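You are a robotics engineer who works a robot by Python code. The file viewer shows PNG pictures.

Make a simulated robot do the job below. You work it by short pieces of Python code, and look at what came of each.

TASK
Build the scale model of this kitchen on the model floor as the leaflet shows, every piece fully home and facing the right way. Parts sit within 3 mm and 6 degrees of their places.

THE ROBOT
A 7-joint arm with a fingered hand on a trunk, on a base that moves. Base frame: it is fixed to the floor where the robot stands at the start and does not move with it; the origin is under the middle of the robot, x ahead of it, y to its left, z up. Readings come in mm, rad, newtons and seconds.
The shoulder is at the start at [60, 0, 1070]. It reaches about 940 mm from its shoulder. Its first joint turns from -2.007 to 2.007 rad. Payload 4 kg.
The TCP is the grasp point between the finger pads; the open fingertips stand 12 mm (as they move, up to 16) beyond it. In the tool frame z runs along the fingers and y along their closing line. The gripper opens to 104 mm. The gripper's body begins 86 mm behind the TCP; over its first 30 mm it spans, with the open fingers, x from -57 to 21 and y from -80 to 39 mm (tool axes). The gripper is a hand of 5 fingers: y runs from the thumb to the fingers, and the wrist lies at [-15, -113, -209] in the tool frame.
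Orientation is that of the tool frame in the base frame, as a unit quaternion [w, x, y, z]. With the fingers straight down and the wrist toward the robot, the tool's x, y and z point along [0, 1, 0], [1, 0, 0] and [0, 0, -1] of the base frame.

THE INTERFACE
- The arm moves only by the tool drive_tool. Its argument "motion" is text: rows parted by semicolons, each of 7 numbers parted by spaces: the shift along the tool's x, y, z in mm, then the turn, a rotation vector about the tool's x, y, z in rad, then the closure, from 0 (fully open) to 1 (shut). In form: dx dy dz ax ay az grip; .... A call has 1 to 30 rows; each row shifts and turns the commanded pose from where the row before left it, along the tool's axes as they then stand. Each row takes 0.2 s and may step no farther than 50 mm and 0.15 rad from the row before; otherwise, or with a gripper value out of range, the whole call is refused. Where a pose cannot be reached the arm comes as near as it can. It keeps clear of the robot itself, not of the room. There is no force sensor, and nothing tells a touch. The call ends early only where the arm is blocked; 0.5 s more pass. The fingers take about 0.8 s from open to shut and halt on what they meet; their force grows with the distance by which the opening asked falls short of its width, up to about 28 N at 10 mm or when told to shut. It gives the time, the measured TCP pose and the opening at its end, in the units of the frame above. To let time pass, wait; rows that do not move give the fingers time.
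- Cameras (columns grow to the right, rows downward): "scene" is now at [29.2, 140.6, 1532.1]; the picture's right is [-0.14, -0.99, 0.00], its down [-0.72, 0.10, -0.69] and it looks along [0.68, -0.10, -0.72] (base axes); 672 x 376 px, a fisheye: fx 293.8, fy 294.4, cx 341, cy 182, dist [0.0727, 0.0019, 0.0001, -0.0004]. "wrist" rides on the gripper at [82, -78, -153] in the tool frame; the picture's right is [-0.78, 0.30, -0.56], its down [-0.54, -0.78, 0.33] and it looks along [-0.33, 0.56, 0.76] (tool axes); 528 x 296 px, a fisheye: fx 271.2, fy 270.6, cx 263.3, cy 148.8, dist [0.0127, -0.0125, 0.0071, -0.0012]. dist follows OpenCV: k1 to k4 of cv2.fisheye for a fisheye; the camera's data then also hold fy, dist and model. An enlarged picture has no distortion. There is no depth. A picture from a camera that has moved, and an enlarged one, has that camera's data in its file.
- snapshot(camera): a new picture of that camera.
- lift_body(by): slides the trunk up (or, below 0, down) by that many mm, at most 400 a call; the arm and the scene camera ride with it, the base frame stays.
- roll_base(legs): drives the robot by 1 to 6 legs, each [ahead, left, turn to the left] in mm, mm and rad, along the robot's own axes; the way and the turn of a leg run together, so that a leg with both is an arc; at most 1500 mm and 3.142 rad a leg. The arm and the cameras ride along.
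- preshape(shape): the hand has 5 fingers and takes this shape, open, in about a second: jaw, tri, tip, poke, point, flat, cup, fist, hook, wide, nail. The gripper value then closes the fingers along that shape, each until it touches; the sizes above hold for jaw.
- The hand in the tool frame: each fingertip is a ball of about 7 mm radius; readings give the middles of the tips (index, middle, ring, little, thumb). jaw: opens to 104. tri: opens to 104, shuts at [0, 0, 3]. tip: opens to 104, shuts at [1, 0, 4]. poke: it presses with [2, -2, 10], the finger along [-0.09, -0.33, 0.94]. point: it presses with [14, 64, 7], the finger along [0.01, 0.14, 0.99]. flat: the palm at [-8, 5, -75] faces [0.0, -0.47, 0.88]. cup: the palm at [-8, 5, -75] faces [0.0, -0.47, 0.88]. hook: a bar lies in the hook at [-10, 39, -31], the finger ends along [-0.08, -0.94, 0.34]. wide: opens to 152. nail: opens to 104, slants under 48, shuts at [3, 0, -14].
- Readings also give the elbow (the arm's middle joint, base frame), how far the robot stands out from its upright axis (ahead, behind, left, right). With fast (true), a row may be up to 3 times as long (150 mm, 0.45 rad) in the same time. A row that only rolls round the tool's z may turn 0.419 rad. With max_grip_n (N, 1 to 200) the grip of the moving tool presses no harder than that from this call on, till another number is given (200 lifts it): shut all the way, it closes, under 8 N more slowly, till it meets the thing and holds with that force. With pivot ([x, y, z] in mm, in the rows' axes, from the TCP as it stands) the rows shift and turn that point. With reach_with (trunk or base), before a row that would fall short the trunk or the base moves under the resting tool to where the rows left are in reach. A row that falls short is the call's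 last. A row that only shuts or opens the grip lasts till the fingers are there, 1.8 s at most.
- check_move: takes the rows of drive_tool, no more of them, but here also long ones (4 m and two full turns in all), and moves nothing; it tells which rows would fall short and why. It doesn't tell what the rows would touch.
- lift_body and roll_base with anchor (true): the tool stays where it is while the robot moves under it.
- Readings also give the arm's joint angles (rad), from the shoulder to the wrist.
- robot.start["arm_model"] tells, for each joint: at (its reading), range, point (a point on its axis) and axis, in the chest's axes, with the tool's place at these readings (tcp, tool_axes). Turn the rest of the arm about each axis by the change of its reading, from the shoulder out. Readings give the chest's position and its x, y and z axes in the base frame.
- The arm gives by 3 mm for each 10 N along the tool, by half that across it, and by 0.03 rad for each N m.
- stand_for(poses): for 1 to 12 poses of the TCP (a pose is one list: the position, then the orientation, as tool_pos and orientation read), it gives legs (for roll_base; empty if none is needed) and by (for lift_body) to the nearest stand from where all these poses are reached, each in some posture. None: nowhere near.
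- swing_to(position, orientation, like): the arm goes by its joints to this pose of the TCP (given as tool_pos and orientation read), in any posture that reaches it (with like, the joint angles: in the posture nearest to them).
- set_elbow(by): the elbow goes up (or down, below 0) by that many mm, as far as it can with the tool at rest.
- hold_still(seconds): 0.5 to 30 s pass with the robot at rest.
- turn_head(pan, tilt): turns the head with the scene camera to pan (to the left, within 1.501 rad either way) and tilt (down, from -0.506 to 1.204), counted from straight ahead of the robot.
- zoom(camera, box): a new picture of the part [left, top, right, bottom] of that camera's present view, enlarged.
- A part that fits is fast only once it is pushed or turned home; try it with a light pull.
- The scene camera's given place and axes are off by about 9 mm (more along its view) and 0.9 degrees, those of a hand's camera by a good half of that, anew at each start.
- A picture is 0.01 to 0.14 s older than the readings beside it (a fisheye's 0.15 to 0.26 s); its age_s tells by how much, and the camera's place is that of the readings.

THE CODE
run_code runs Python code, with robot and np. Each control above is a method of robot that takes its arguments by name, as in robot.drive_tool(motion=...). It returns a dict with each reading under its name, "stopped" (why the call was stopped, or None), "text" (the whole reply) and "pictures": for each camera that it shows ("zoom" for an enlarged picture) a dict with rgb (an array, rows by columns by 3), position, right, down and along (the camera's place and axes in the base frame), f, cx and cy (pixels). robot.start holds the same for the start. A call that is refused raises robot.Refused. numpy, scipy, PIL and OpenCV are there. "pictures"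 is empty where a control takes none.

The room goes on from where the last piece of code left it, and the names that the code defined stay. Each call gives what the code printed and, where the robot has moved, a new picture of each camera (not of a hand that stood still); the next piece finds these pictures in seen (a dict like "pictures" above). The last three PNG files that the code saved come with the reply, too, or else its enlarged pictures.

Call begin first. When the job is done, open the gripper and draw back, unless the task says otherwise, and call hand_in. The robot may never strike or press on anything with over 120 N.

Request:
begin()

```text
The code runs in /workdir/runs/start0.
time: 0.0
tool_pos: [453.5, -25.2, 984.9]
orientation: [0.001, 0.707, 0.707, 0.0]
gripper_width: 103.6
shape: jaw
fingertips: [[6.7, 57.9, 2.5], [-10.8, 59.1, 4.1], [-27.7, 58.5, -0.3], [-42.7, 57.4, -18.7], [0.4, -59.1, 2.4]]
joint angles: [1.171, 0.08, 1.059, 2.229, 0.054, 0.232, -0.187]
elbow: [69.5, -28.1, 1419.8]
trunk travel left (down, up): [-650.0, 340.0]
robot x, y, heading: [-0.7, 0.3, 0.002]
stands out: [529.0, 276.0, 276.0, 276.0]
chest position: [0.5, 0.5, 1069.5]
chest axes: [[1.0, 0.0, -0.0007], [0.0, 1.0, -0.0005], [0.0007, 0.0005, 1.0]]
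head pan, tilt: [-0.145, 0.81]
at 0 s; pictures: scene, wrist
```

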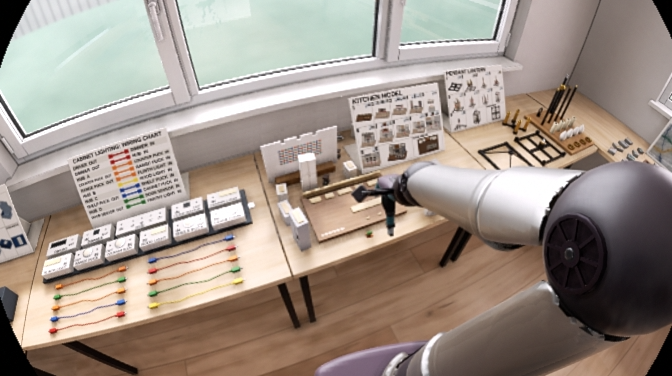

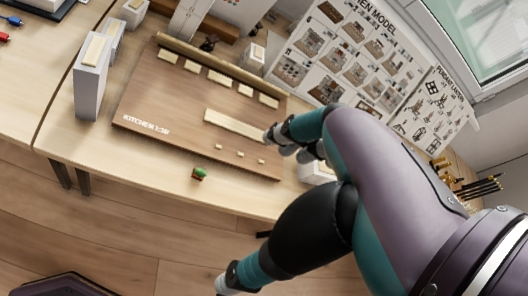

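```python
import numpy as np, cv2, json
from PIL import Image
print({k:v for k,v in robot.start.items() if k not in('pictures','text')})
def save(p,name):
    Image.fromarray(p['rgb']).save(name)
r=robot.zoom(camera='scene',box=[340,75,452,175]); z1=r['pictures']['zoom']; save(z1,'a.png')
print({k:v for k,v in z1.items() if k!='rgb'}, z1['rgb'].shape)
r=robot.zoom(camera='scene',box=[250,115,410,255]); z2=r['pictures']['zoom']; save(z2,'b.png')
r=robot.zoom(camera='wrist',box=[260,0,440,130]); z3=r['pictures']['zoom']; save(z3,'c.png')
```

```text
{'stopped': None, 'time': 0.0, 'tool_pos': [453.5, -25.2, 984.9], 'orientation': [0.001, 0.707, 0.707, 0.0], 'gripper_width': 103.6, 'shape': 'jaw', 'fingertips': [[6.7, 57.9, 2.5], [-10.8, 59.1, 4.1], [-27.7, 58.5, -0.3], [-42.7, 57.4, -18.7], [0.4, -59.1, 2.4]], 'joint angles': [1.171, 0.08, 1.059, 2.229, 0.054, 0.232, -0.187], 'elbow': [69.5, -28.1, 1419.8], 'trunk travel left (down, up)': [-650.0, 340.0], 'robot x, y, heading': [-0.7, 0.3, 0.002], 'stands out': [529.0, 276.0, 276.0, 276.0], 'chest position': [0.5, 0.5, 1069.5], 'chest axes': [[1.0, 0.0, -0.0007], [0.0, 1.0, -0.0005], [0.0007, 0.0005, 1.0]], 'head pan, tilt': [-0.145, 0.81], 'arm_model': {'at': [1.17181, 0.08046, 1.05854, 2.22879, 0.0548, 0.23265, -0.1871], 'range': [[-1.95477, 1.95477], [-0.31416, 2.70526], [-2.56563, 2.56563], [0.03491, 2.6529], [-2.86234, 2.86234], [-2.00713, 2.00713], [-3.00197, 3.00197]], 'point': [[59.3, -0.5, -99.8], [59.2, -0.5, 0.2], [62.4, -8.3, 104.8], [69.9, -26.6, 349.0], [155.8, -31.4, 277.3], [338.3, -41.5, 124.9], [380.5, -41.5, 69.1]], 'axis': [[0.0007, 0.0005, -1.0], [0.9215, 0.3885, 0.0008], [0.0305, -0.0745, 0.9968], [0.114, 0.991, 0.0706], [0.767, -0.0427, -0.6402], [0.1485, 0.9825, 0.1124], [0.6024, 0.0002, -0.7982]],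 'slides': [False, False, False, False, False, False, False], 'tcp': [452.0, -26.4, -84.2], 'tool_axes': [[0.0001, 1.0, 0.0004], [1.0, -0.0001, 0.0007], [0.0007, 0.0004, -1.0]]}}
{'position': array([  29.2,  140.6, 1532.1]), 'right': array([-1.444e-01, -9.895e-01,  6.000e-04]), 'down': array([-0.7165,  0.1042, -0.6898]), 'along': array([ 0.6825, -0.1   , -0.724 ]), 'f': 1636.7, 'cx': 5.7, 'cy': 675.8, 'age_s': 0.173} (672, 672, 3)
at 0 s; pictures: a.png, b.png, c.png
```

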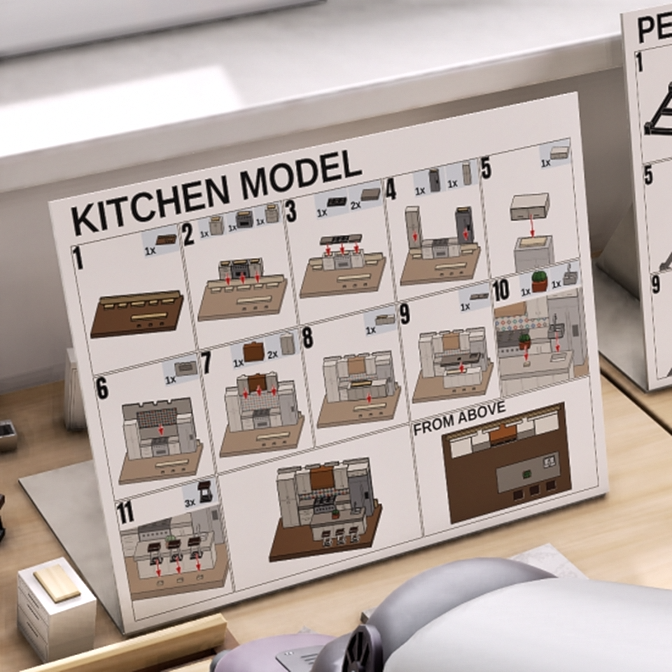

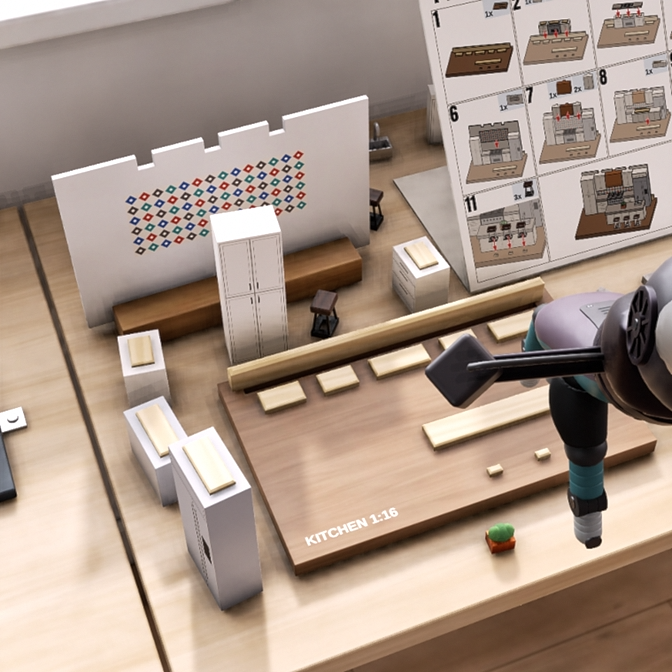

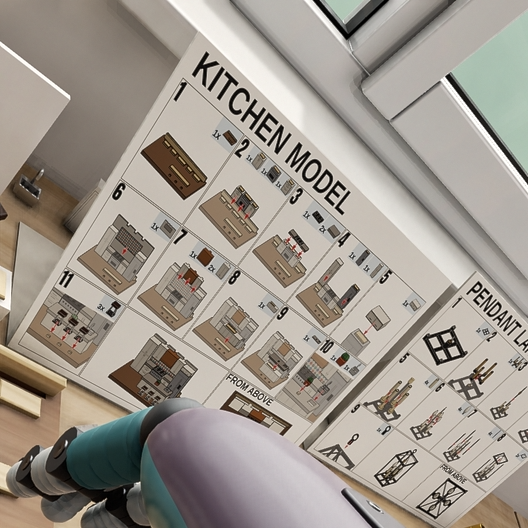

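```python
from scipy.spatial.transform import Rotation as Rot
import time
def q2R(q): return Rot.from_quat([q[1],q[2],q[3],q[0]]).as_matrix()
def R2q(R):
    x,y,z,w=Rot.from_matrix(R).as_quat(); return [w,x,y,z]
print(robot.start['text'])
for k,p in robot.start['pictures'].items(): print(k,{a:b for a,b in p.items() if a!='rgb'})
im=Image.fromarray(z1['rgb'])
im.crop((60,130,360,400)).resize((1200,1080),Image.LANCZOS).save('a.png')
im.crop((310,110,610,400)).resize((1200,1160),Image.LANCZOS).save('b.png')
im.crop((80,340,620,630)).resize((1620,870),Image.LANCZOS).save('c.png')
```

```text
time: 0.0
tool_pos: [453.5, -25.2, 984.9]
orientation: [0.001, 0.707, 0.707, 0.0]
gripper_width: 103.6
shape: jaw
fingertips: [[6.7, 57.9, 2.5], [-10.8, 59.1, 4.1], [-27.7, 58.5, -0.3], [-42.7, 57.4, -18.7], [0.4, -59.1, 2.4]]
joint angles: [1.171, 0.08, 1.059, 2.229, 0.054, 0.232, -0.187]
elbow: [69.5, -28.1, 1419.8]
trunk travel left (down, up): [-650.0, 340.0]
robot x, y, heading: [-0.7, 0.3, 0.002]
stands out: [529.0, 276.0, 276.0, 276.0]
chest position: [0.5, 0.5, 1069.5]
chest axes: [[1.0, 0.0, -0.0007], [0.0, 1.0, -0.0005], [0.0007, 0.0005, 1.0]]
head pan, tilt: [-0.145, 0.81]
scene {'position': array([  29.2,  140.6, 1532.1]), 'right': array([-1.444e-01, -9.895e-01,  6.000e-04]), 'down': array([-0.7165,  0.1042, -0.6898]), 'along': array([ 0.6825, -0.1   , -0.724 ]), 'f': 293.8, 'cx': 341.0, 'cy': 182.0, 'fy': 294.4, 'dist': array([ 0.0727,  0.0019,  0.0001, -0.0004]), 'model': 'fisheye', 'age_s': 0.173}
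wrist {'position': array([ 375.4,   56.7, 1137.5]), 'right': array([ 0.2956, -0.7755,  0.5578]), 'down': array([-0.7775, -0.5347, -0.3313]), 'along': array([ 0.5551, -0.3358, -0.761 ]), 'f': 271.2, 'cx': 263.3, 'cy': 148.8, 'fy': 270.6, 'dist': array([ 0.0127, -0.0125,  0.0071, -0.0012]), 'model': 'fisheye', 'age_s': 0.177}
at 0 s; pictures: a.png, b.png, c.png
```

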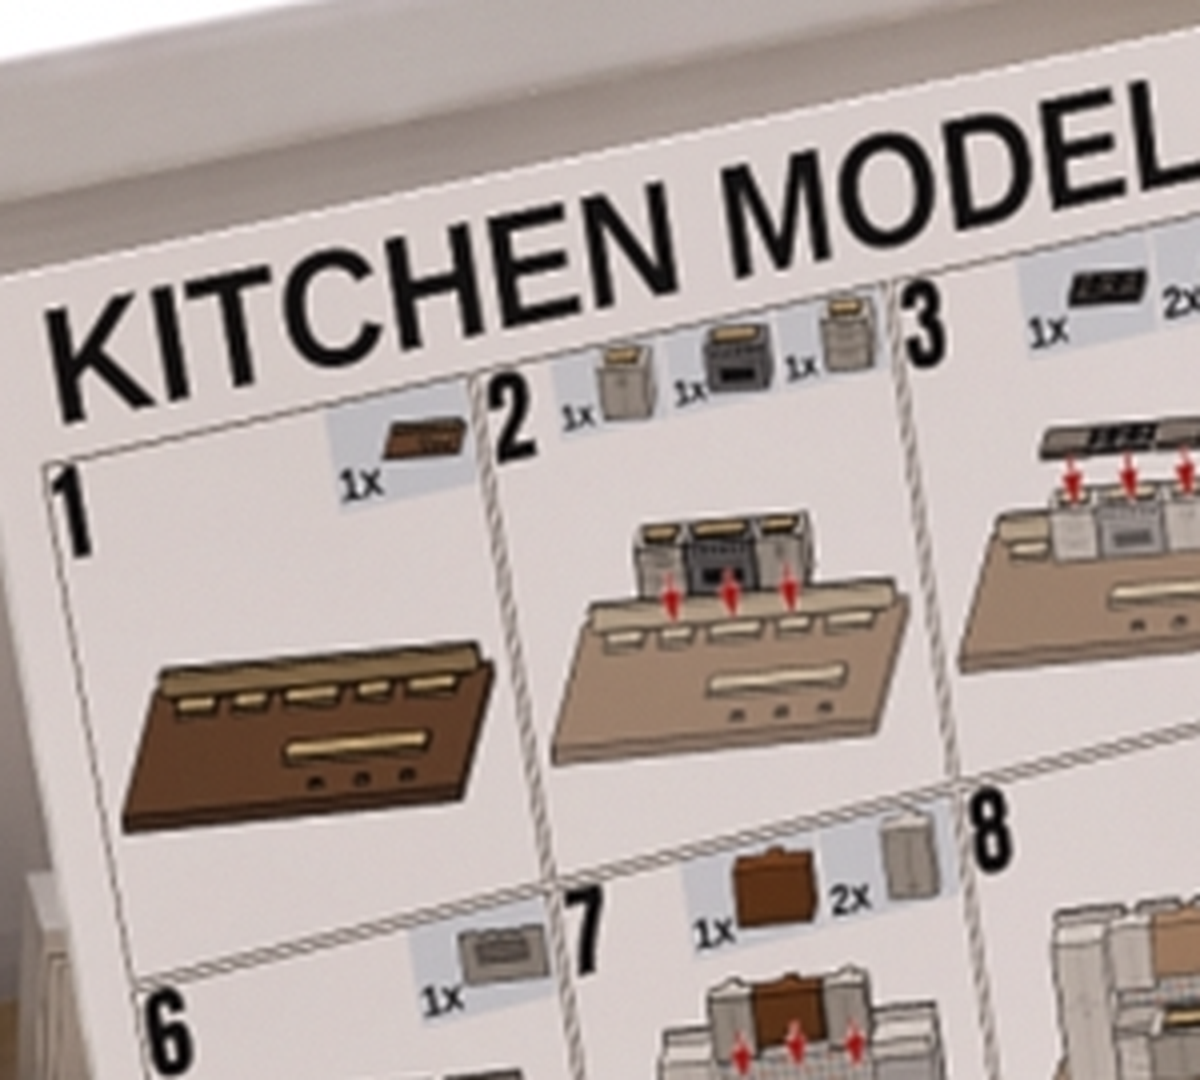

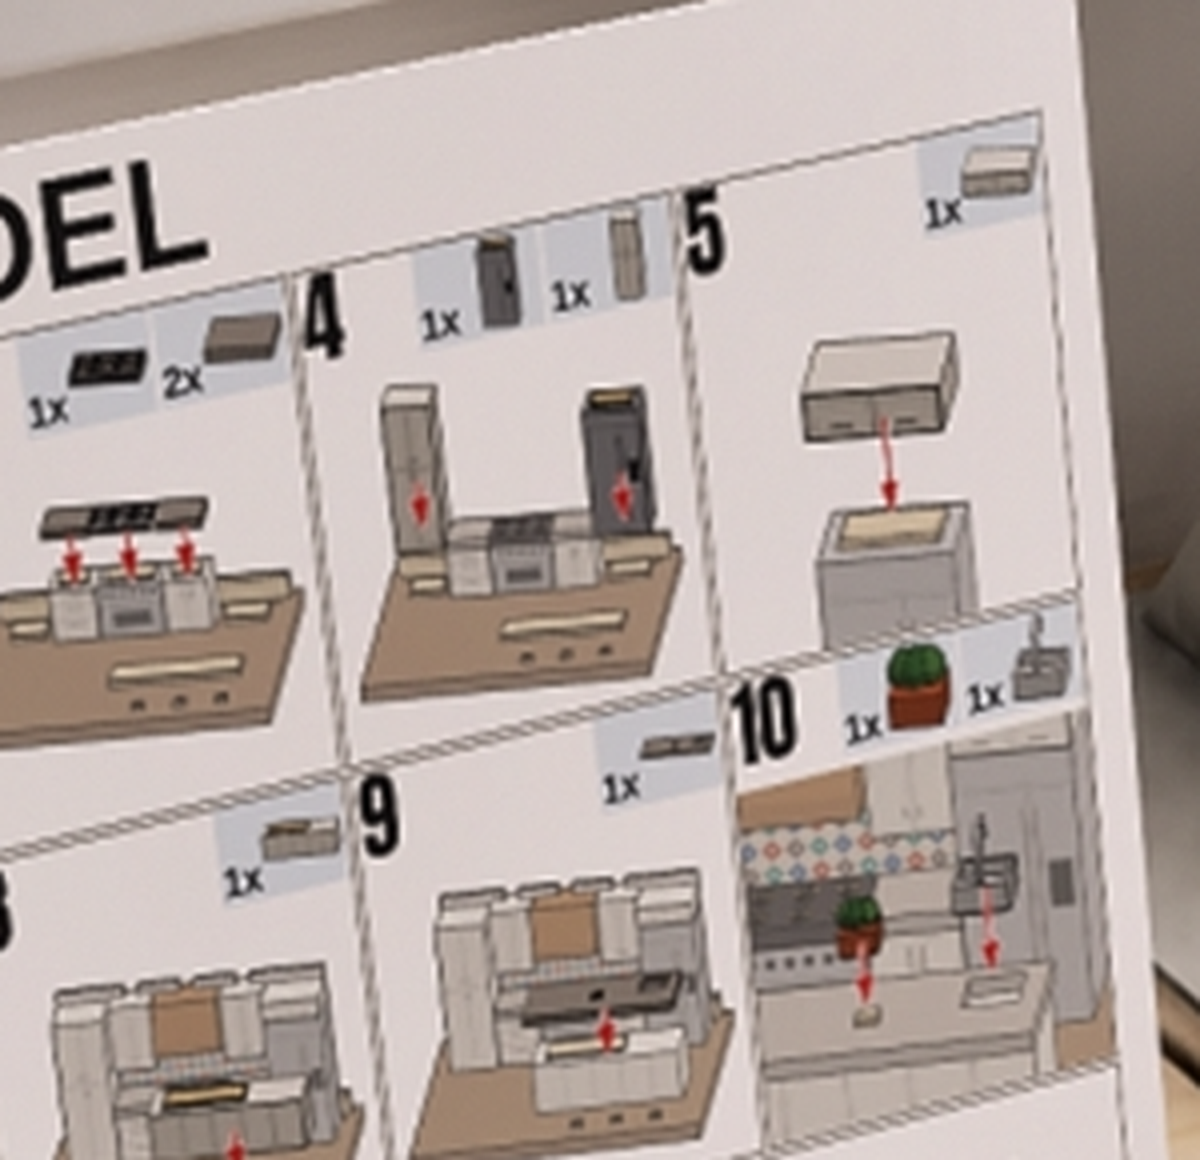

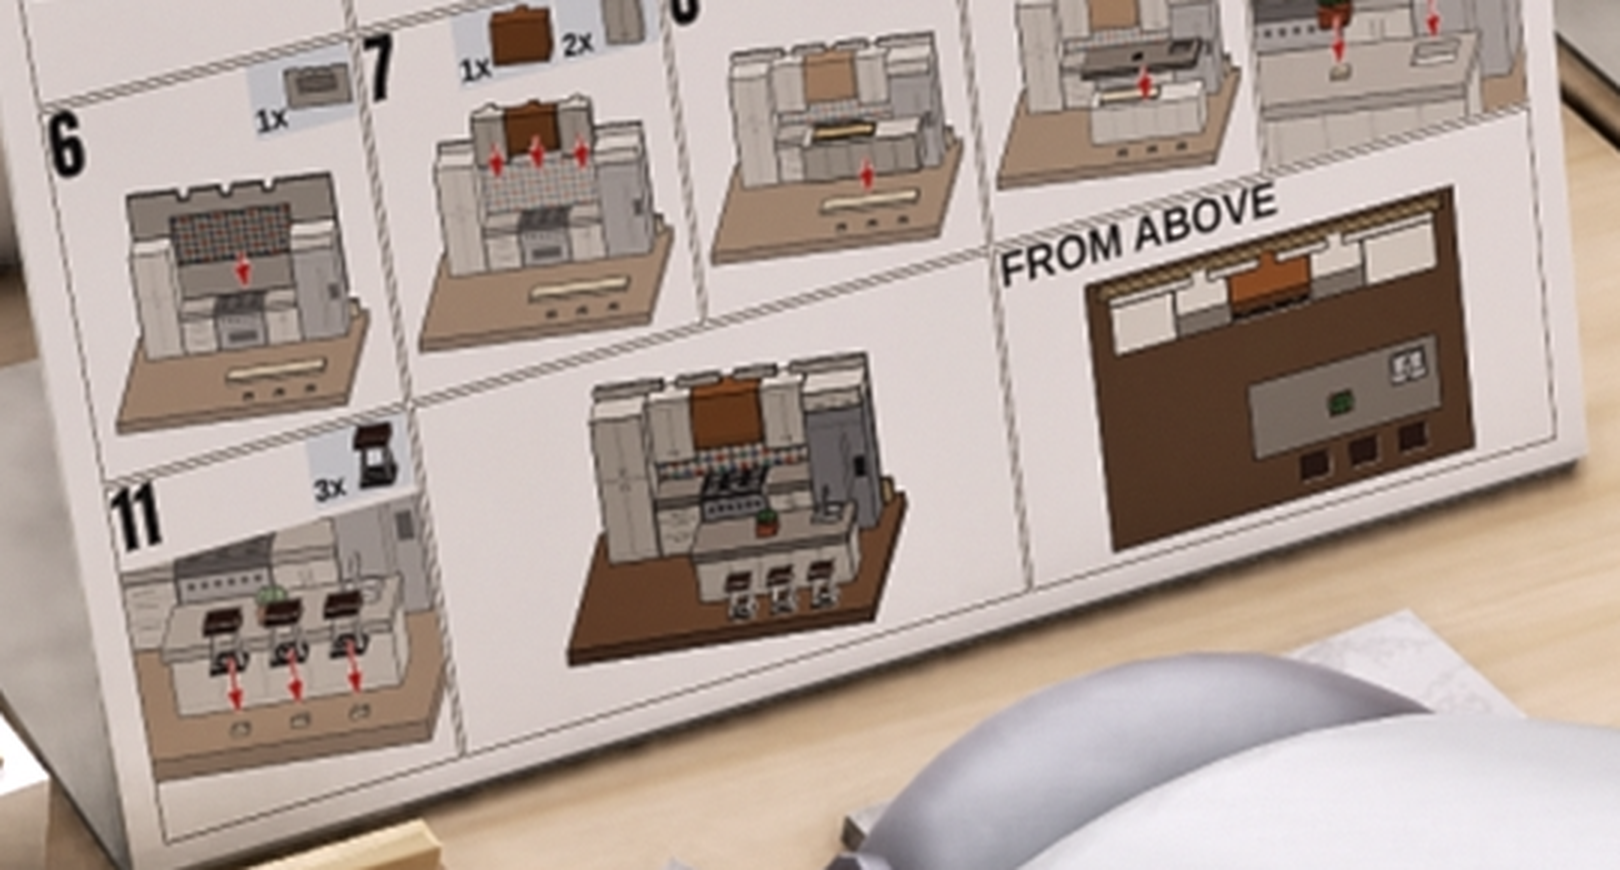

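```python
src = r'''
import numpy as np, cv2
from PIL import Image, ImageDraw
from scipy.spatial.transform import Rotation as Rot
np.set_printoptions(precision=2,suppress=True,linewidth=160)
def q2R(q): return Rot.from_quat([q[1],q[2],q[3],q[0]]).as_matrix()
def R2q(R):
    x,y,z,w=Rot.from_matrix(R).as_quat(); return [float(w),float(x),float(y),float(z)]
def camR(p):
    M=np.array([p['right'],p['down'],p['along']],float).T
    U,S,Vt=np.linalg.svd(M); return U@Vt
def ray_cam(p,u,v):
    fx=p['f']; fy=p.get('fy',fx)
    x=(u-p['cx'])/fx; y=(v-p['cy'])/fy
    if p.get('model')=='fisheye':
        td=np.hypot(x,y); k=p['dist']; t=td
        for _ in range(20):
            t=td/(1+k[0]*t**2+k[1]*t**4+k[2]*t**6+k[3]*t**8)
        if td<1e-9: d=np.array([0,0,1.])
        else: d=np.array([x/td*np.sin(t),y/td*np.sin(t),np.cos(t)])
    else:
        d=np.array([x,y,1.]); d/=np.linalg.norm(d)
    return d
def ray(p,u,v): return np.array(p['position'],float), camR(p)@ray_cam(p,u,v)
def proj(p,X):
    X=np.atleast_2d(np.array(X,float)); c=(X-p['position'])@camR(p)
    fx=p['f']; fy=p.get('fy',fx)
    if p.get('model')=='fisheye':
        r=np.hypot(c[:,0],c[:,1]); t=np.arctan2(r,c[:,2]); k=p['dist']
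        td=t*(1+k[0]*t**2+k[1]*t**4+k[2]*t**6+k[3]*t**8); s=td/np.maximum(r,1e-9)
    else: s=1/c[:,2]
    return np.stack([p['cx']+fx*c[:,0]*s,p['cy']+fy*c[:,1]*s],1)
def onz(p,u,v,z):
    o,d=ray(p,u,v); return o+d*(z-o[2])/d[2]
def tri(obs):
    A=np.zeros((3,3)); b=np.zeros(3); rs=[ray(*o) for o in obs]
    for o,d in rs:
        M=np.eye(3)-np.outer(d,d); A+=M; b+=M@o
    X=np.linalg.solve(A,b)
    return X,np.array([np.linalg.norm(np.cross(X-o,d)) for o,d in rs])
def save(p,name,s=1):
    im=Image.fromarray(p['rgb'])
    if s!=1: im=im.resize((int(im.width*s),int(im.height*s)),Image.LANCZOS)
    im.save(name)
'''
open('h1.py','w').write(src); exec(src)
S0=robot.start['pictures']['scene']; W0=robot.start['pictures']['wrist']
print(tri([(z2,296,567),(W0,111,122)]))
print(tri([(z2,655,438),(W0,281,177)]))
print(tri([(z2,501,531),(W0,200,172)]))
for uv in [(296,567),(655,438),(219,385)]: print(onz(z2,*uv,760))
```

```text
(array([554.73, 138.35, 705.34]), array([4.57, 4.57]))
(array([ 662.14, -203.16,  682.27]), array([8.05, 8.05]))
(array([593.95, -46.47, 653.36]), array([0.61, 0.61]))
[516.17 135.72 760.  ]
[ 595.69 -167.51  760.  ]
[704.68 183.93 760.  ]
at 0 s; pictures: none, as the robot has not moved
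```

```python
src2 = r'''
class St: pass
st=St(); st.r=robot.start; st.grip=0.0; st.log=[]
def upd(r):
    st.r=r
    if r.get('stopped'): print('STOPPED:',r['stopped'])
    return r
def cur(): return np.array(st.r['tool_pos'],float), q2R(st.r['orientation'])
def Rz(a): return Rot.from_euler('z',a,degrees=True).as_matrix()
def Ry(a): return Rot.from_euler('y',a,degrees=True).as_matrix()
def Rx(a): return Rot.from_euler('x',a,degrees=True).as_matrix()
RD=np.array([[0,1,0],[1,0,0],[0,0,-1.]]).T
def rows_to(p0,R0,p1,R1,g,step=40,astep=0.12):
    rv=Rot.from_matrix(R0.T@R1).as_rotvec(); d=np.array(p1,float)-p0
    n=int(max(1,np.ceil(np.linalg.norm(d)/step-1e-6),np.ceil(np.linalg.norm(rv)/astep-1e-6)))
    rows=[]; R=R0.copy(); dR=Rot.from_rotvec(rv/n).as_matrix()
    for i in range(n):
        rows.append(list(R.T@d/n)+list(rv/n)+[g]); R=R@dR
    return rows
def fmt(rows): return '; '.join(' '.join('%.5f'%x for x in r) for r in rows)
def drive(rows,**kw):
    for i in range(0,len(rows),30):
        r=upd(robot.drive_tool(motion=fmt(rows[i:i+30]),**kw))
        if r.get('stopped'): break
    return r
def move(p,R=None,g=None,step=40,astep=0.12,quiet=False,**kw):
    p0,R0=cur()
    if R is None: R=R0
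    if g is None: g=st.grip
    st.grip=g
    r=drive(rows_to(p0,R0,p,R,g,step,astep),**kw)
    p1,R1=cur()
    if not quiet: print('at',p1,'err',p1-np.array(p),'rot err deg',np.degrees(Rot.from_matrix(R1@R.T).as_rotvec()),'w',r['gripper_width'])
    return r
def check(p,R):
    p0,R0=cur(); r=robot.check_move(motion=fmt(rows_to(p0,R0,p,R,st.grip,step=100,astep=0.3))); return r['text']
'''
open('h2.py','w').write(src2); exec(src2)
print(check([400,330,1100],Rz(0)@RD))
r=move([400,330,1100],RD)
print(r['text'])
```

```text
every row is in reach
fingertips at the last pose, as now bent (base frame): [[457.0, 335.0, 1098.0], [458.0, 318.0, 1097.0], [458.0, 301.0, 1101.0], [456.0, 286.0, 1120.0], [340.0, 329.0, 1099.0]]
at [ 398.   330.2 1101.2] err [-2.   0.2  1.2] rot err deg [-0.16  0.    0.  ] w 103.6
time: 3.2
tool_pos: [398.0, 330.2, 1101.2]
orientation: [0.001, 0.707, 0.707, -0.001]
gripper_width: 103.6
shape: jaw
fingertips: [[6.7, 57.9, 2.5], [-10.8, 59.1, 4.1], [-27.7, 58.5, -0.3], [-42.7, 57.4, -18.7], [0.4, -59.1, 2.4]]
joint angles: [1.278, -0.276, 2.053, 1.724, -0.298, 0.86, 0.993]
elbow: [34.2, 91.2, 1405.8]
joints allow a turn about the tool's z of: [0.349, -1.571]
trunk travel left (down, up): [-650.0, 340.0]
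robot x, y, heading: [-0.7, 0.3, 0.002]
stands out: [475.0, 276.0, 374.0, 276.0]
chest position: [0.1, 1.6, 1070.5]
chest axes: [[1.0, 0.0, -0.0005], [0.0, 1.0, -0.0016], [0.0005, 0.0016, 1.0]]
head pan, tilt: [-0.145, 0.81]
at 3 s; pictures: scene, wrist
```

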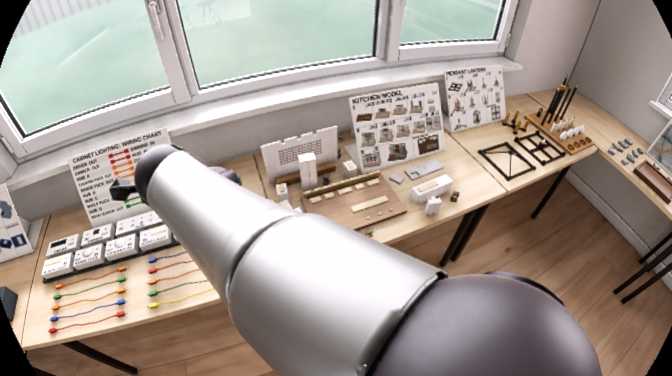

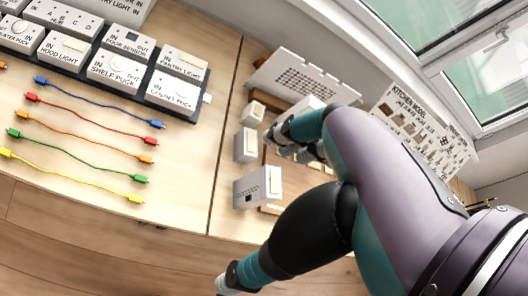

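```python
S1=seen['scene']; W1=seen['wrist']
z4=robot.zoom(camera='scene',box=[370,135,480,245])['pictures']['zoom']; save(z4,'a.png',1.5)
z5=robot.zoom(camera='scene',box=[270,110,380,220])['pictures']['zoom']; save(z5,'b.png',1.5)
z6=robot.zoom(camera='wrist',box=[215,40,385,230])['pictures']['zoom']; save(z6,'c.png',1.5)
```

```text
at 3 s; pictures: a.png, b.png, c.png
```

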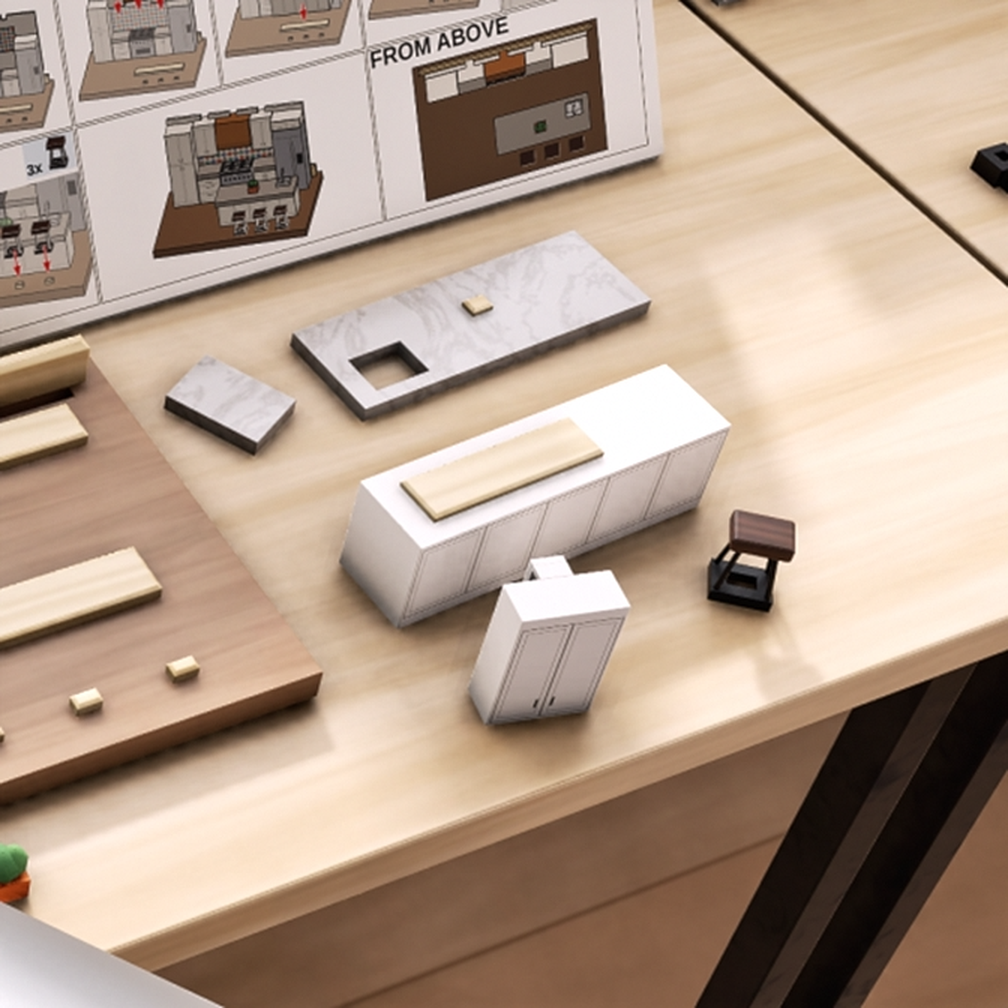

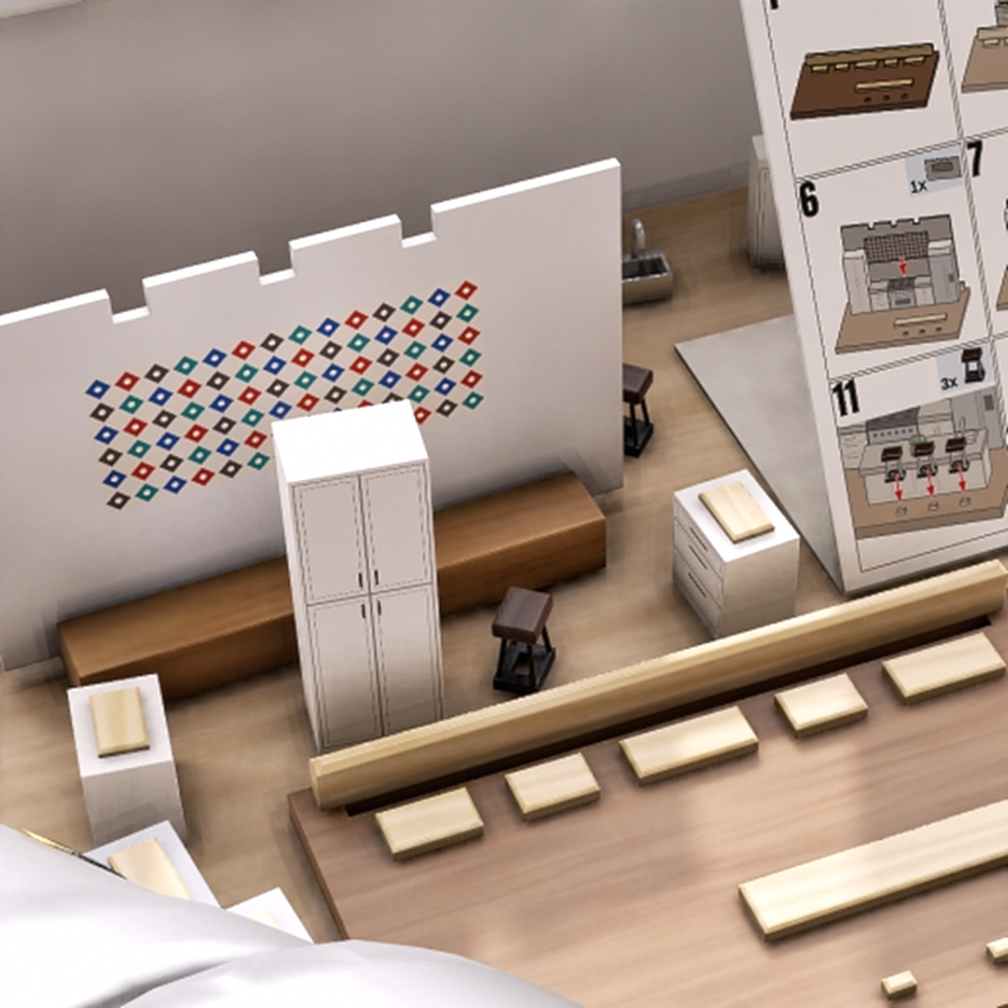

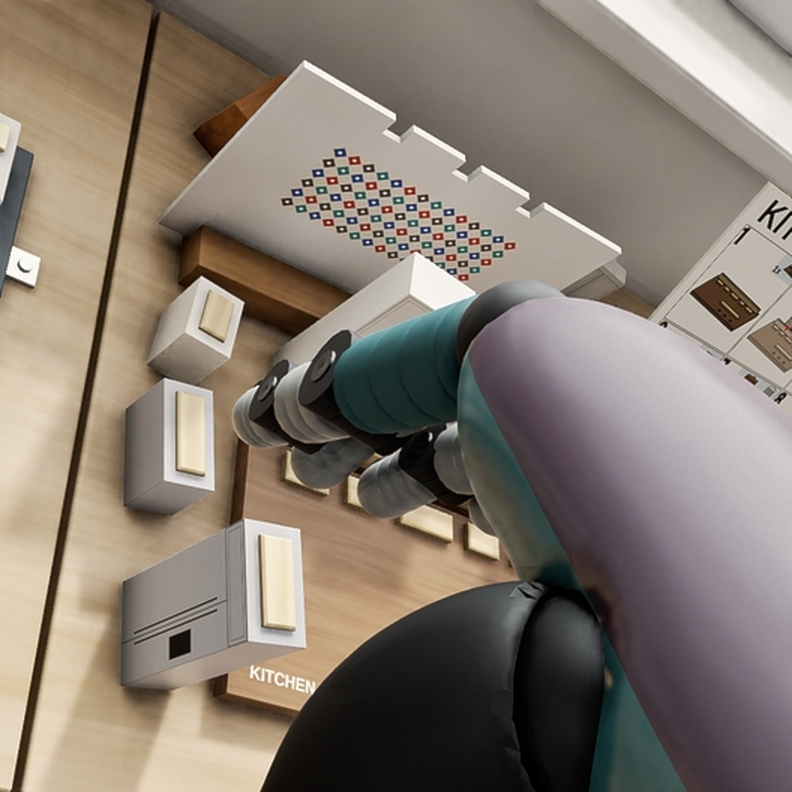

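```python
def o(p,u,v,s=1): return (p,(u+0.5)/s-0.5,(v+0.5)/s-0.5)
print('wall TL',tri([o(z2,53,177),o(z6,303,62,1.5)]))
print('wall TR',tri([o(z2,367,97),o(z6,621,247,1.5)]))
print('wall BL',tri([o(z2,88,327),o(z6,160,221,1.5)]))
print('floor FL',tri([o(z2,296,567),o(z6,214,697,1.5)]))
print('fridge top FL',tri([o(z2,203,504),o(z6,246,649,1.5)]))
print('pantry top BL',tri([o(z2,210,214),o(z6,416,252,1.5)]))
```

```text
wall TL (array([848.03, 305.51, 892.98]), array([5.66, 5.66]))
wall TR (array([927.05,  28.04, 895.33]), array([10.07, 10.07]))
wall BL (array([833.03, 304.25, 726.25]), array([7., 7.]))
floor FL (array([546.58, 134.33, 718.06]), array([3.52, 3.52]))
fridge top FL (array([521.09, 194.66, 850.62]), array([2.25, 2.25]))
pantry top BL (array([812.09, 177.01, 867.33]), array([6.11, 6.11]))
at 3 s; pictures: none, as the robot has not moved
```

```python
r=move([420,-60,1100],RD)
r=upd(robot.roll_base(legs=[[0,-120,0],[200,0,0],[0,0,0.28]]))
print(r['text'])
```

```text
at [ 421.1  -62.1 1098.3] err [ 1.1 -2.1 -1.7] rot err deg [0.24 0.08 0.  ] w 103.6
time: 9.3
tool_pos: [630.2, -61.0, 1099.1]
orientation: [-0.001, 0.599, 0.801, -0.001]
gripper_width: 103.7
shape: jaw
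fingertips: [[6.7, 57.9, 2.5], [-10.8, 59.1, 4.1], [-27.7, 58.5, -0.3], [-42.7, 57.4, -18.7], [0.4, -59.1, 2.4]]
joint angles: [1.712, 0.922, 2.142, 2.087, -1.124, 1.122, 0.681]
elbow: [306.0, -377.1, 1283.3]
trunk travel left (down, up): [-650.0, 340.0]
robot x, y, heading: [209.5, -120.2, 0.286]
stands out: [497.0, 276.0, 276.0, 361.0]
chest position: [209.1, -121.8, 1069.2]
chest axes: [[0.9592, 0.2826, -0.0005], [-0.2826, 0.9592, 0.0004], [0.0005, -0.0002, 1.0]]
head pan, tilt: [-0.145, 0.81]
at 9 s; pictures: scene, wrist
```

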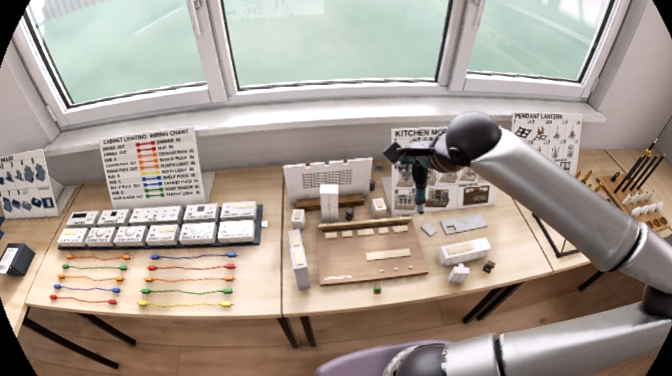

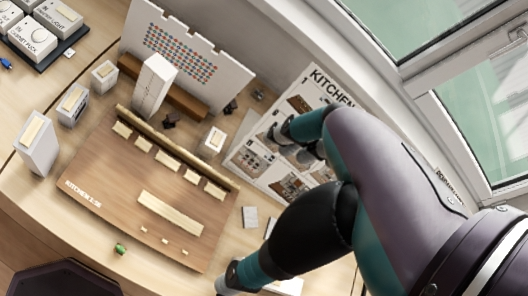

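```python
S2=seen['scene']; W2=seen['wrist']
def zoom(cam,box): return robot.zoom(camera=cam,box=[int(round(b)) for b in box])['pictures']['zoom']
z7=zoom('scene',[275,110,425,260]); save(z7,'a.png',1.5)
z8=zoom('wrist',[100,0,300,200]); save(z8,'b.png',1.5)
```

```text
at 9 s; pictures: a.png, b.png
```

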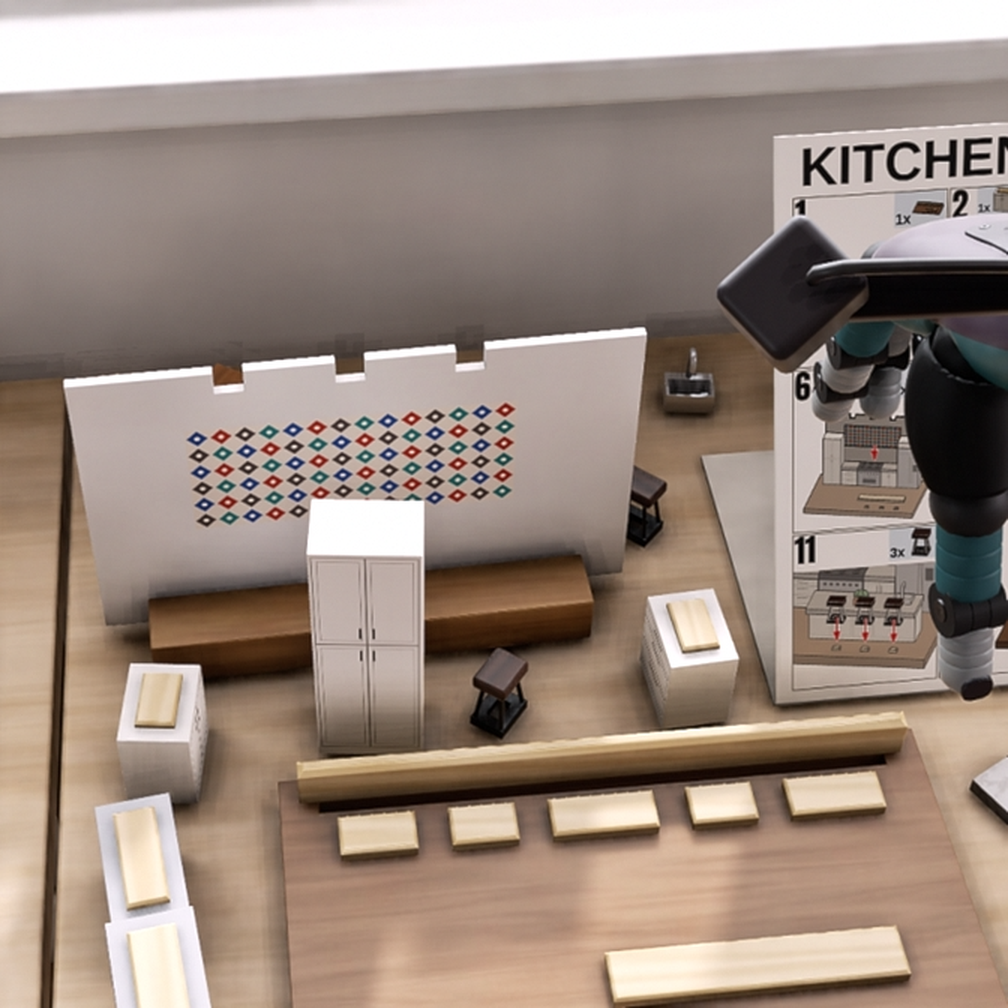

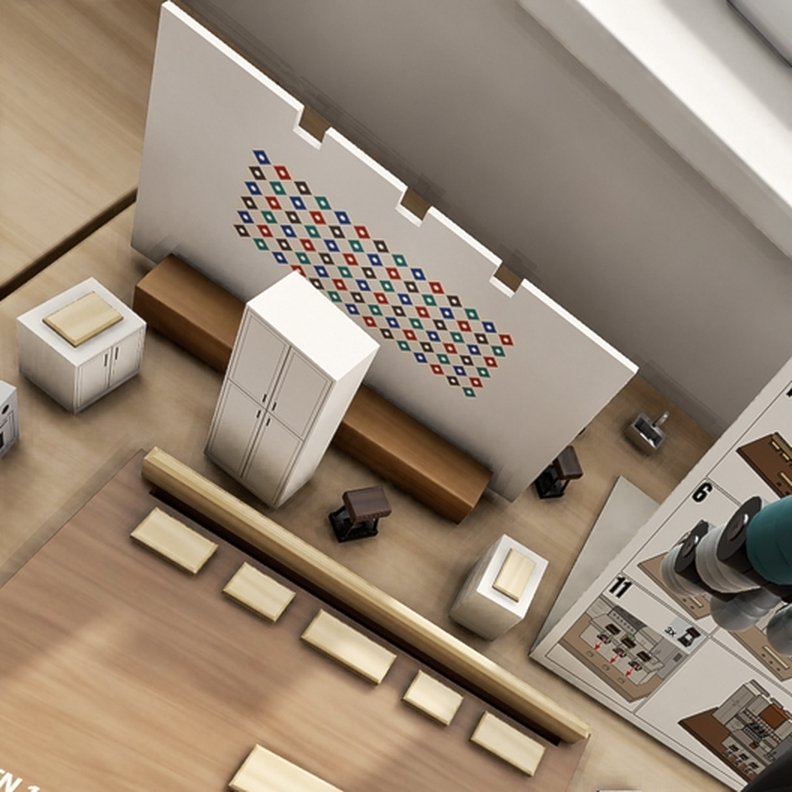

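```python
YAW=16.0; ORG=np.array([547.,134,0]); 
def setM(yaw,org):
    global RM,ORG,YAW
    YAW=yaw; ORG=np.array(org,float); RM=Rz(yaw-90)
setM(16,[547,134,710])
def toM(X): return (np.array(X,float)-ORG)@RM
def toB(X): return np.array(X,float)@RM.T+ORG
def plane(a,b):
    o1,d1=ray(*a); o2,d2=ray(*b); n=np.cross(d1,d2); return o1,n/np.linalg.norm(n)
def onplane(a,pl):
    o1,d=ray(*a); return o1+d*((pl[0]-o1)@pl[1])/(d@pl[1])
pl=plane(o(z7,0,137,1.5),o(z7,1008,83,1.5))
print('sill bottom',toM(onplane(o(z8,530,12,1.5),pl)),toM(onplane(o(z8,790,255,1.5),pl)))
def T(*obs):
    X,e=tri(obs); return toM(X),e
print('wall TL',T(o(z7,65,386,1.5),o(z8,162,7,1.5),o(z2,53,177),o(z6,303,62,1.5)))
print('wall TR',T(o(z7,646,335,1.5),o(z8,633,374,1.5),o(z2,367,97),o(z6,621,247,1.5)))
print('floor BL',T(o(z7,280,782,1.5),o(z8,141,450,1.5),o(z2,219,385)))
print('leaflet BL',T(o(z7,778,702,1.5),o(z8,531,657,1.5),o(z1,125,632)))
print('leaflet TL',T(o(z7,775,137,1.5),o(W2,313,62),o(z1,49,200),o(z3,195,31)))
print('sink',T(o(z7,690,385,1.5),o(z8,648,430,1.5)))
print('stand',T(o(z7,702,455,1.5),o(z8,621,476,1.5)))
print('table back edge',toM(onz(*o(z7,700,340,1.5),710)),toM(onz(*o(z8,680,405,1.5),710)))
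print('tcp',toM(cur()[0]))
```

```text
sill bottom [ 58.29 392.15 279.33] [226.66 349.14 304.27]
wall TL (array([-81.27, 333.79, 182.34]), array([5.79, 1.16, 3.41, 8.05]))
wall TR (array([210.1 , 336.96, 181.38]), array([ 8.71,  2.82,  7.62, 12.82]))
floor BL (array([  4.86, 212.06,  -2.86]), array([2.62, 3.87, 1.27]))
leaflet BL (array([292.18, 260.02, -46.65]), array([3.31, 1.44, 2.1 ]))
leaflet TL (array([269.66, 363.66, 273.11]), array([7.26, 8.  , 5.84, 7.92]))
sink (array([289.52, 494.14, -10.95]), array([8.27, 8.27]))
stand (array([ 355.12,  646.36, -245.52]), array([4.52, 4.52]))
table back edge [301.05 511.49  -0.  ] [304.65 547.02   0.  ]
tcp [210.38  26.23 389.1 ]
at 9 s; pictures: none, as the robot has not moved
```

```python
def RT(psi=0,pitch=0,roll=0):
    # pitch>0: fingers lean forward (away from wrist); roll about tool y
    return Rz(YAW+psi)@RD@Rx(-pitch)@Ry(roll)
def mv(pm,R=None,g=None,**kw):
    q=kw.pop('quiet',False)
    r=move(toB(pm),R,g,quiet=True,**kw)
    p1,R1=cur()
    if not q: print('at M',toM(p1),'err',toM(p1)-np.array(pm,float),'rot err',None if R is None else np.degrees(Rot.from_matrix(RM.T@R1@R.T@RM).as_rotvec()),'w',r['gripper_width'])
    return r
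CAMT=np.array([82,-78,-153.]); LOOK=np.array([0.046,0.37,0.93])
def lookpos(tm,dist,R):
    return toM(toB(tm)-R@LOOK*dist-R@CAMT)
CAL=[]
def grab(tag):
    r=robot.snapshot(camera='wrist'); 
    e=dict(tag=tag,full=r['pictures']['wrist'],tp=np.array(st.r['tool_pos']),q=st.r['orientation'],z=[])
    for b in ([10,5,160,155],[10,141,160,291],[130,5,280,155],[130,141,280,291]):
        e['z'].append(zoom('wrist',b))
    CAL.append(e); return e
plan=[((120,170,0),420,0,0,0),((120,170,0),420,-45,0,0),((120,150,0),420,45,0,0),((150,150,0),400,0,-20,0),((100,220,50),400,0,20,0),((120,170,0),400,0,0,20),((120,170,0),440,0,0,-20)]
for t,d,ps,pi,ro in plan:
    R=RT(ps,pi,ro); p=lookpos(t,d,R); print(p, check(toB(p),R).split('\n')[0])
```

```text
[221.32  92.6  237.6 ] every row is in reach
[136.91  43.63 237.6 ] every row is in reach
[246.37 166.91 237.6 ] every row is in reach
[250.4  159.12 229.73] every row is in reach
[200.4   79.32 231.85] every row is in reach
[289.25 100.   171.45] every row is in reach
[128.45  85.2  275.72] every row is in reach
at 9 s; pictures: scene, wrist
```

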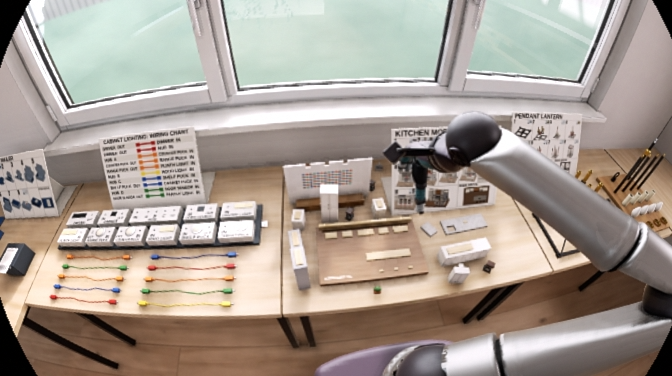

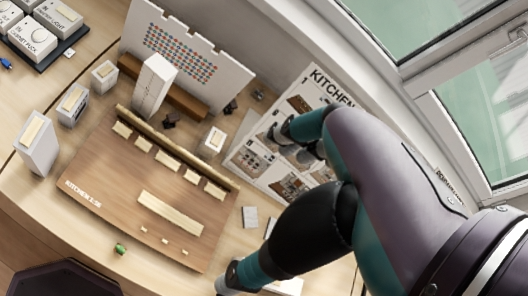

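```python
grab('w2')
for i,(t,d,ps,pi,ro) in enumerate(plan):
    R=RT(ps,pi,ro); p=lookpos(t,d,R)
    r=mv(p,R); upd(robot.hold_still(seconds=0.5)); grab(i); print(r['joint angles'],r['elbow'])
ims=[Image.fromarray(e['full']['rgb']) for e in CAL]
W=Image.new('RGB',(528*3,296*3))
for i,im in enumerate(ims): W.paste(im,(528*(i%3),296*(i//3)))
W.save('a.png')
```

```text
at M [221.1   92.65 236.6 ] err [-0.22  0.05 -1.  ] rot err [0.11 0.23 0.01] w 103.7
[1.407, 0.958, 1.541, 2.138, -1.593, 0.766, 0.951] [390.0, -364.1, 1272.8]
at M [137.59  43.04 237.5 ] err [ 0.68 -0.58 -0.1 ] rot err [ 0.14 -0.08 -0.17] w 103.7
[0.909, 0.674, 1.452, 2.22, -1.48, 1.269, 2.11] [440.7, -229.8, 1341.8]
at M [247.11 166.64 239.4 ] err [ 0.73 -0.27  1.8 ] rot err [ 0.04 -0.16 -0.18] w 103.7
[1.251, 1.372, 1.641, 1.642, -1.11, 1.028, -0.438] [459.4, -385.8, 1140.6]
at M [249.12 159.51 228.4 ] err [-1.28  0.39 -1.33] rot err [ 0.2   0.07 -0.01] w 103.7
[1.063, 1.049, 1.368, 1.618, -1.194, 1.105, 0.499] [481.3, -316.8, 1246.2]
at M [200.91  79.19 232.6 ] err [ 0.51 -0.13  0.75] rot err [-0.22  0.36 -0.09] w 103.7
[1.508, 1.068, 1.524, 2.423, -2.396, 0.757, 1.564] [369.6, -393.2, 1237.3]
at M [292.54  99.42 171.1 ] err [ 3.29 -0.58 -0.35] rot err [ 0.13 -0.13 -0.18] w 103.7
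[0.984, 0.635, 0.445, 1.951, -2.107, -0.429, 1.679] [426.5, -238.5, 1352.5]
at M [125.12  85.53 274.3 ] err [-3.33  0.33 -1.42] rot err [ 0.21  0.08 -0.28] w 103.7
[-1.422, 0.517, -1.398, 2.135, -2.812, -0.293, 2.967] [242.0, 67.8, 1373.1]
at 29 s; pictures: scene, wrist, a.png
```

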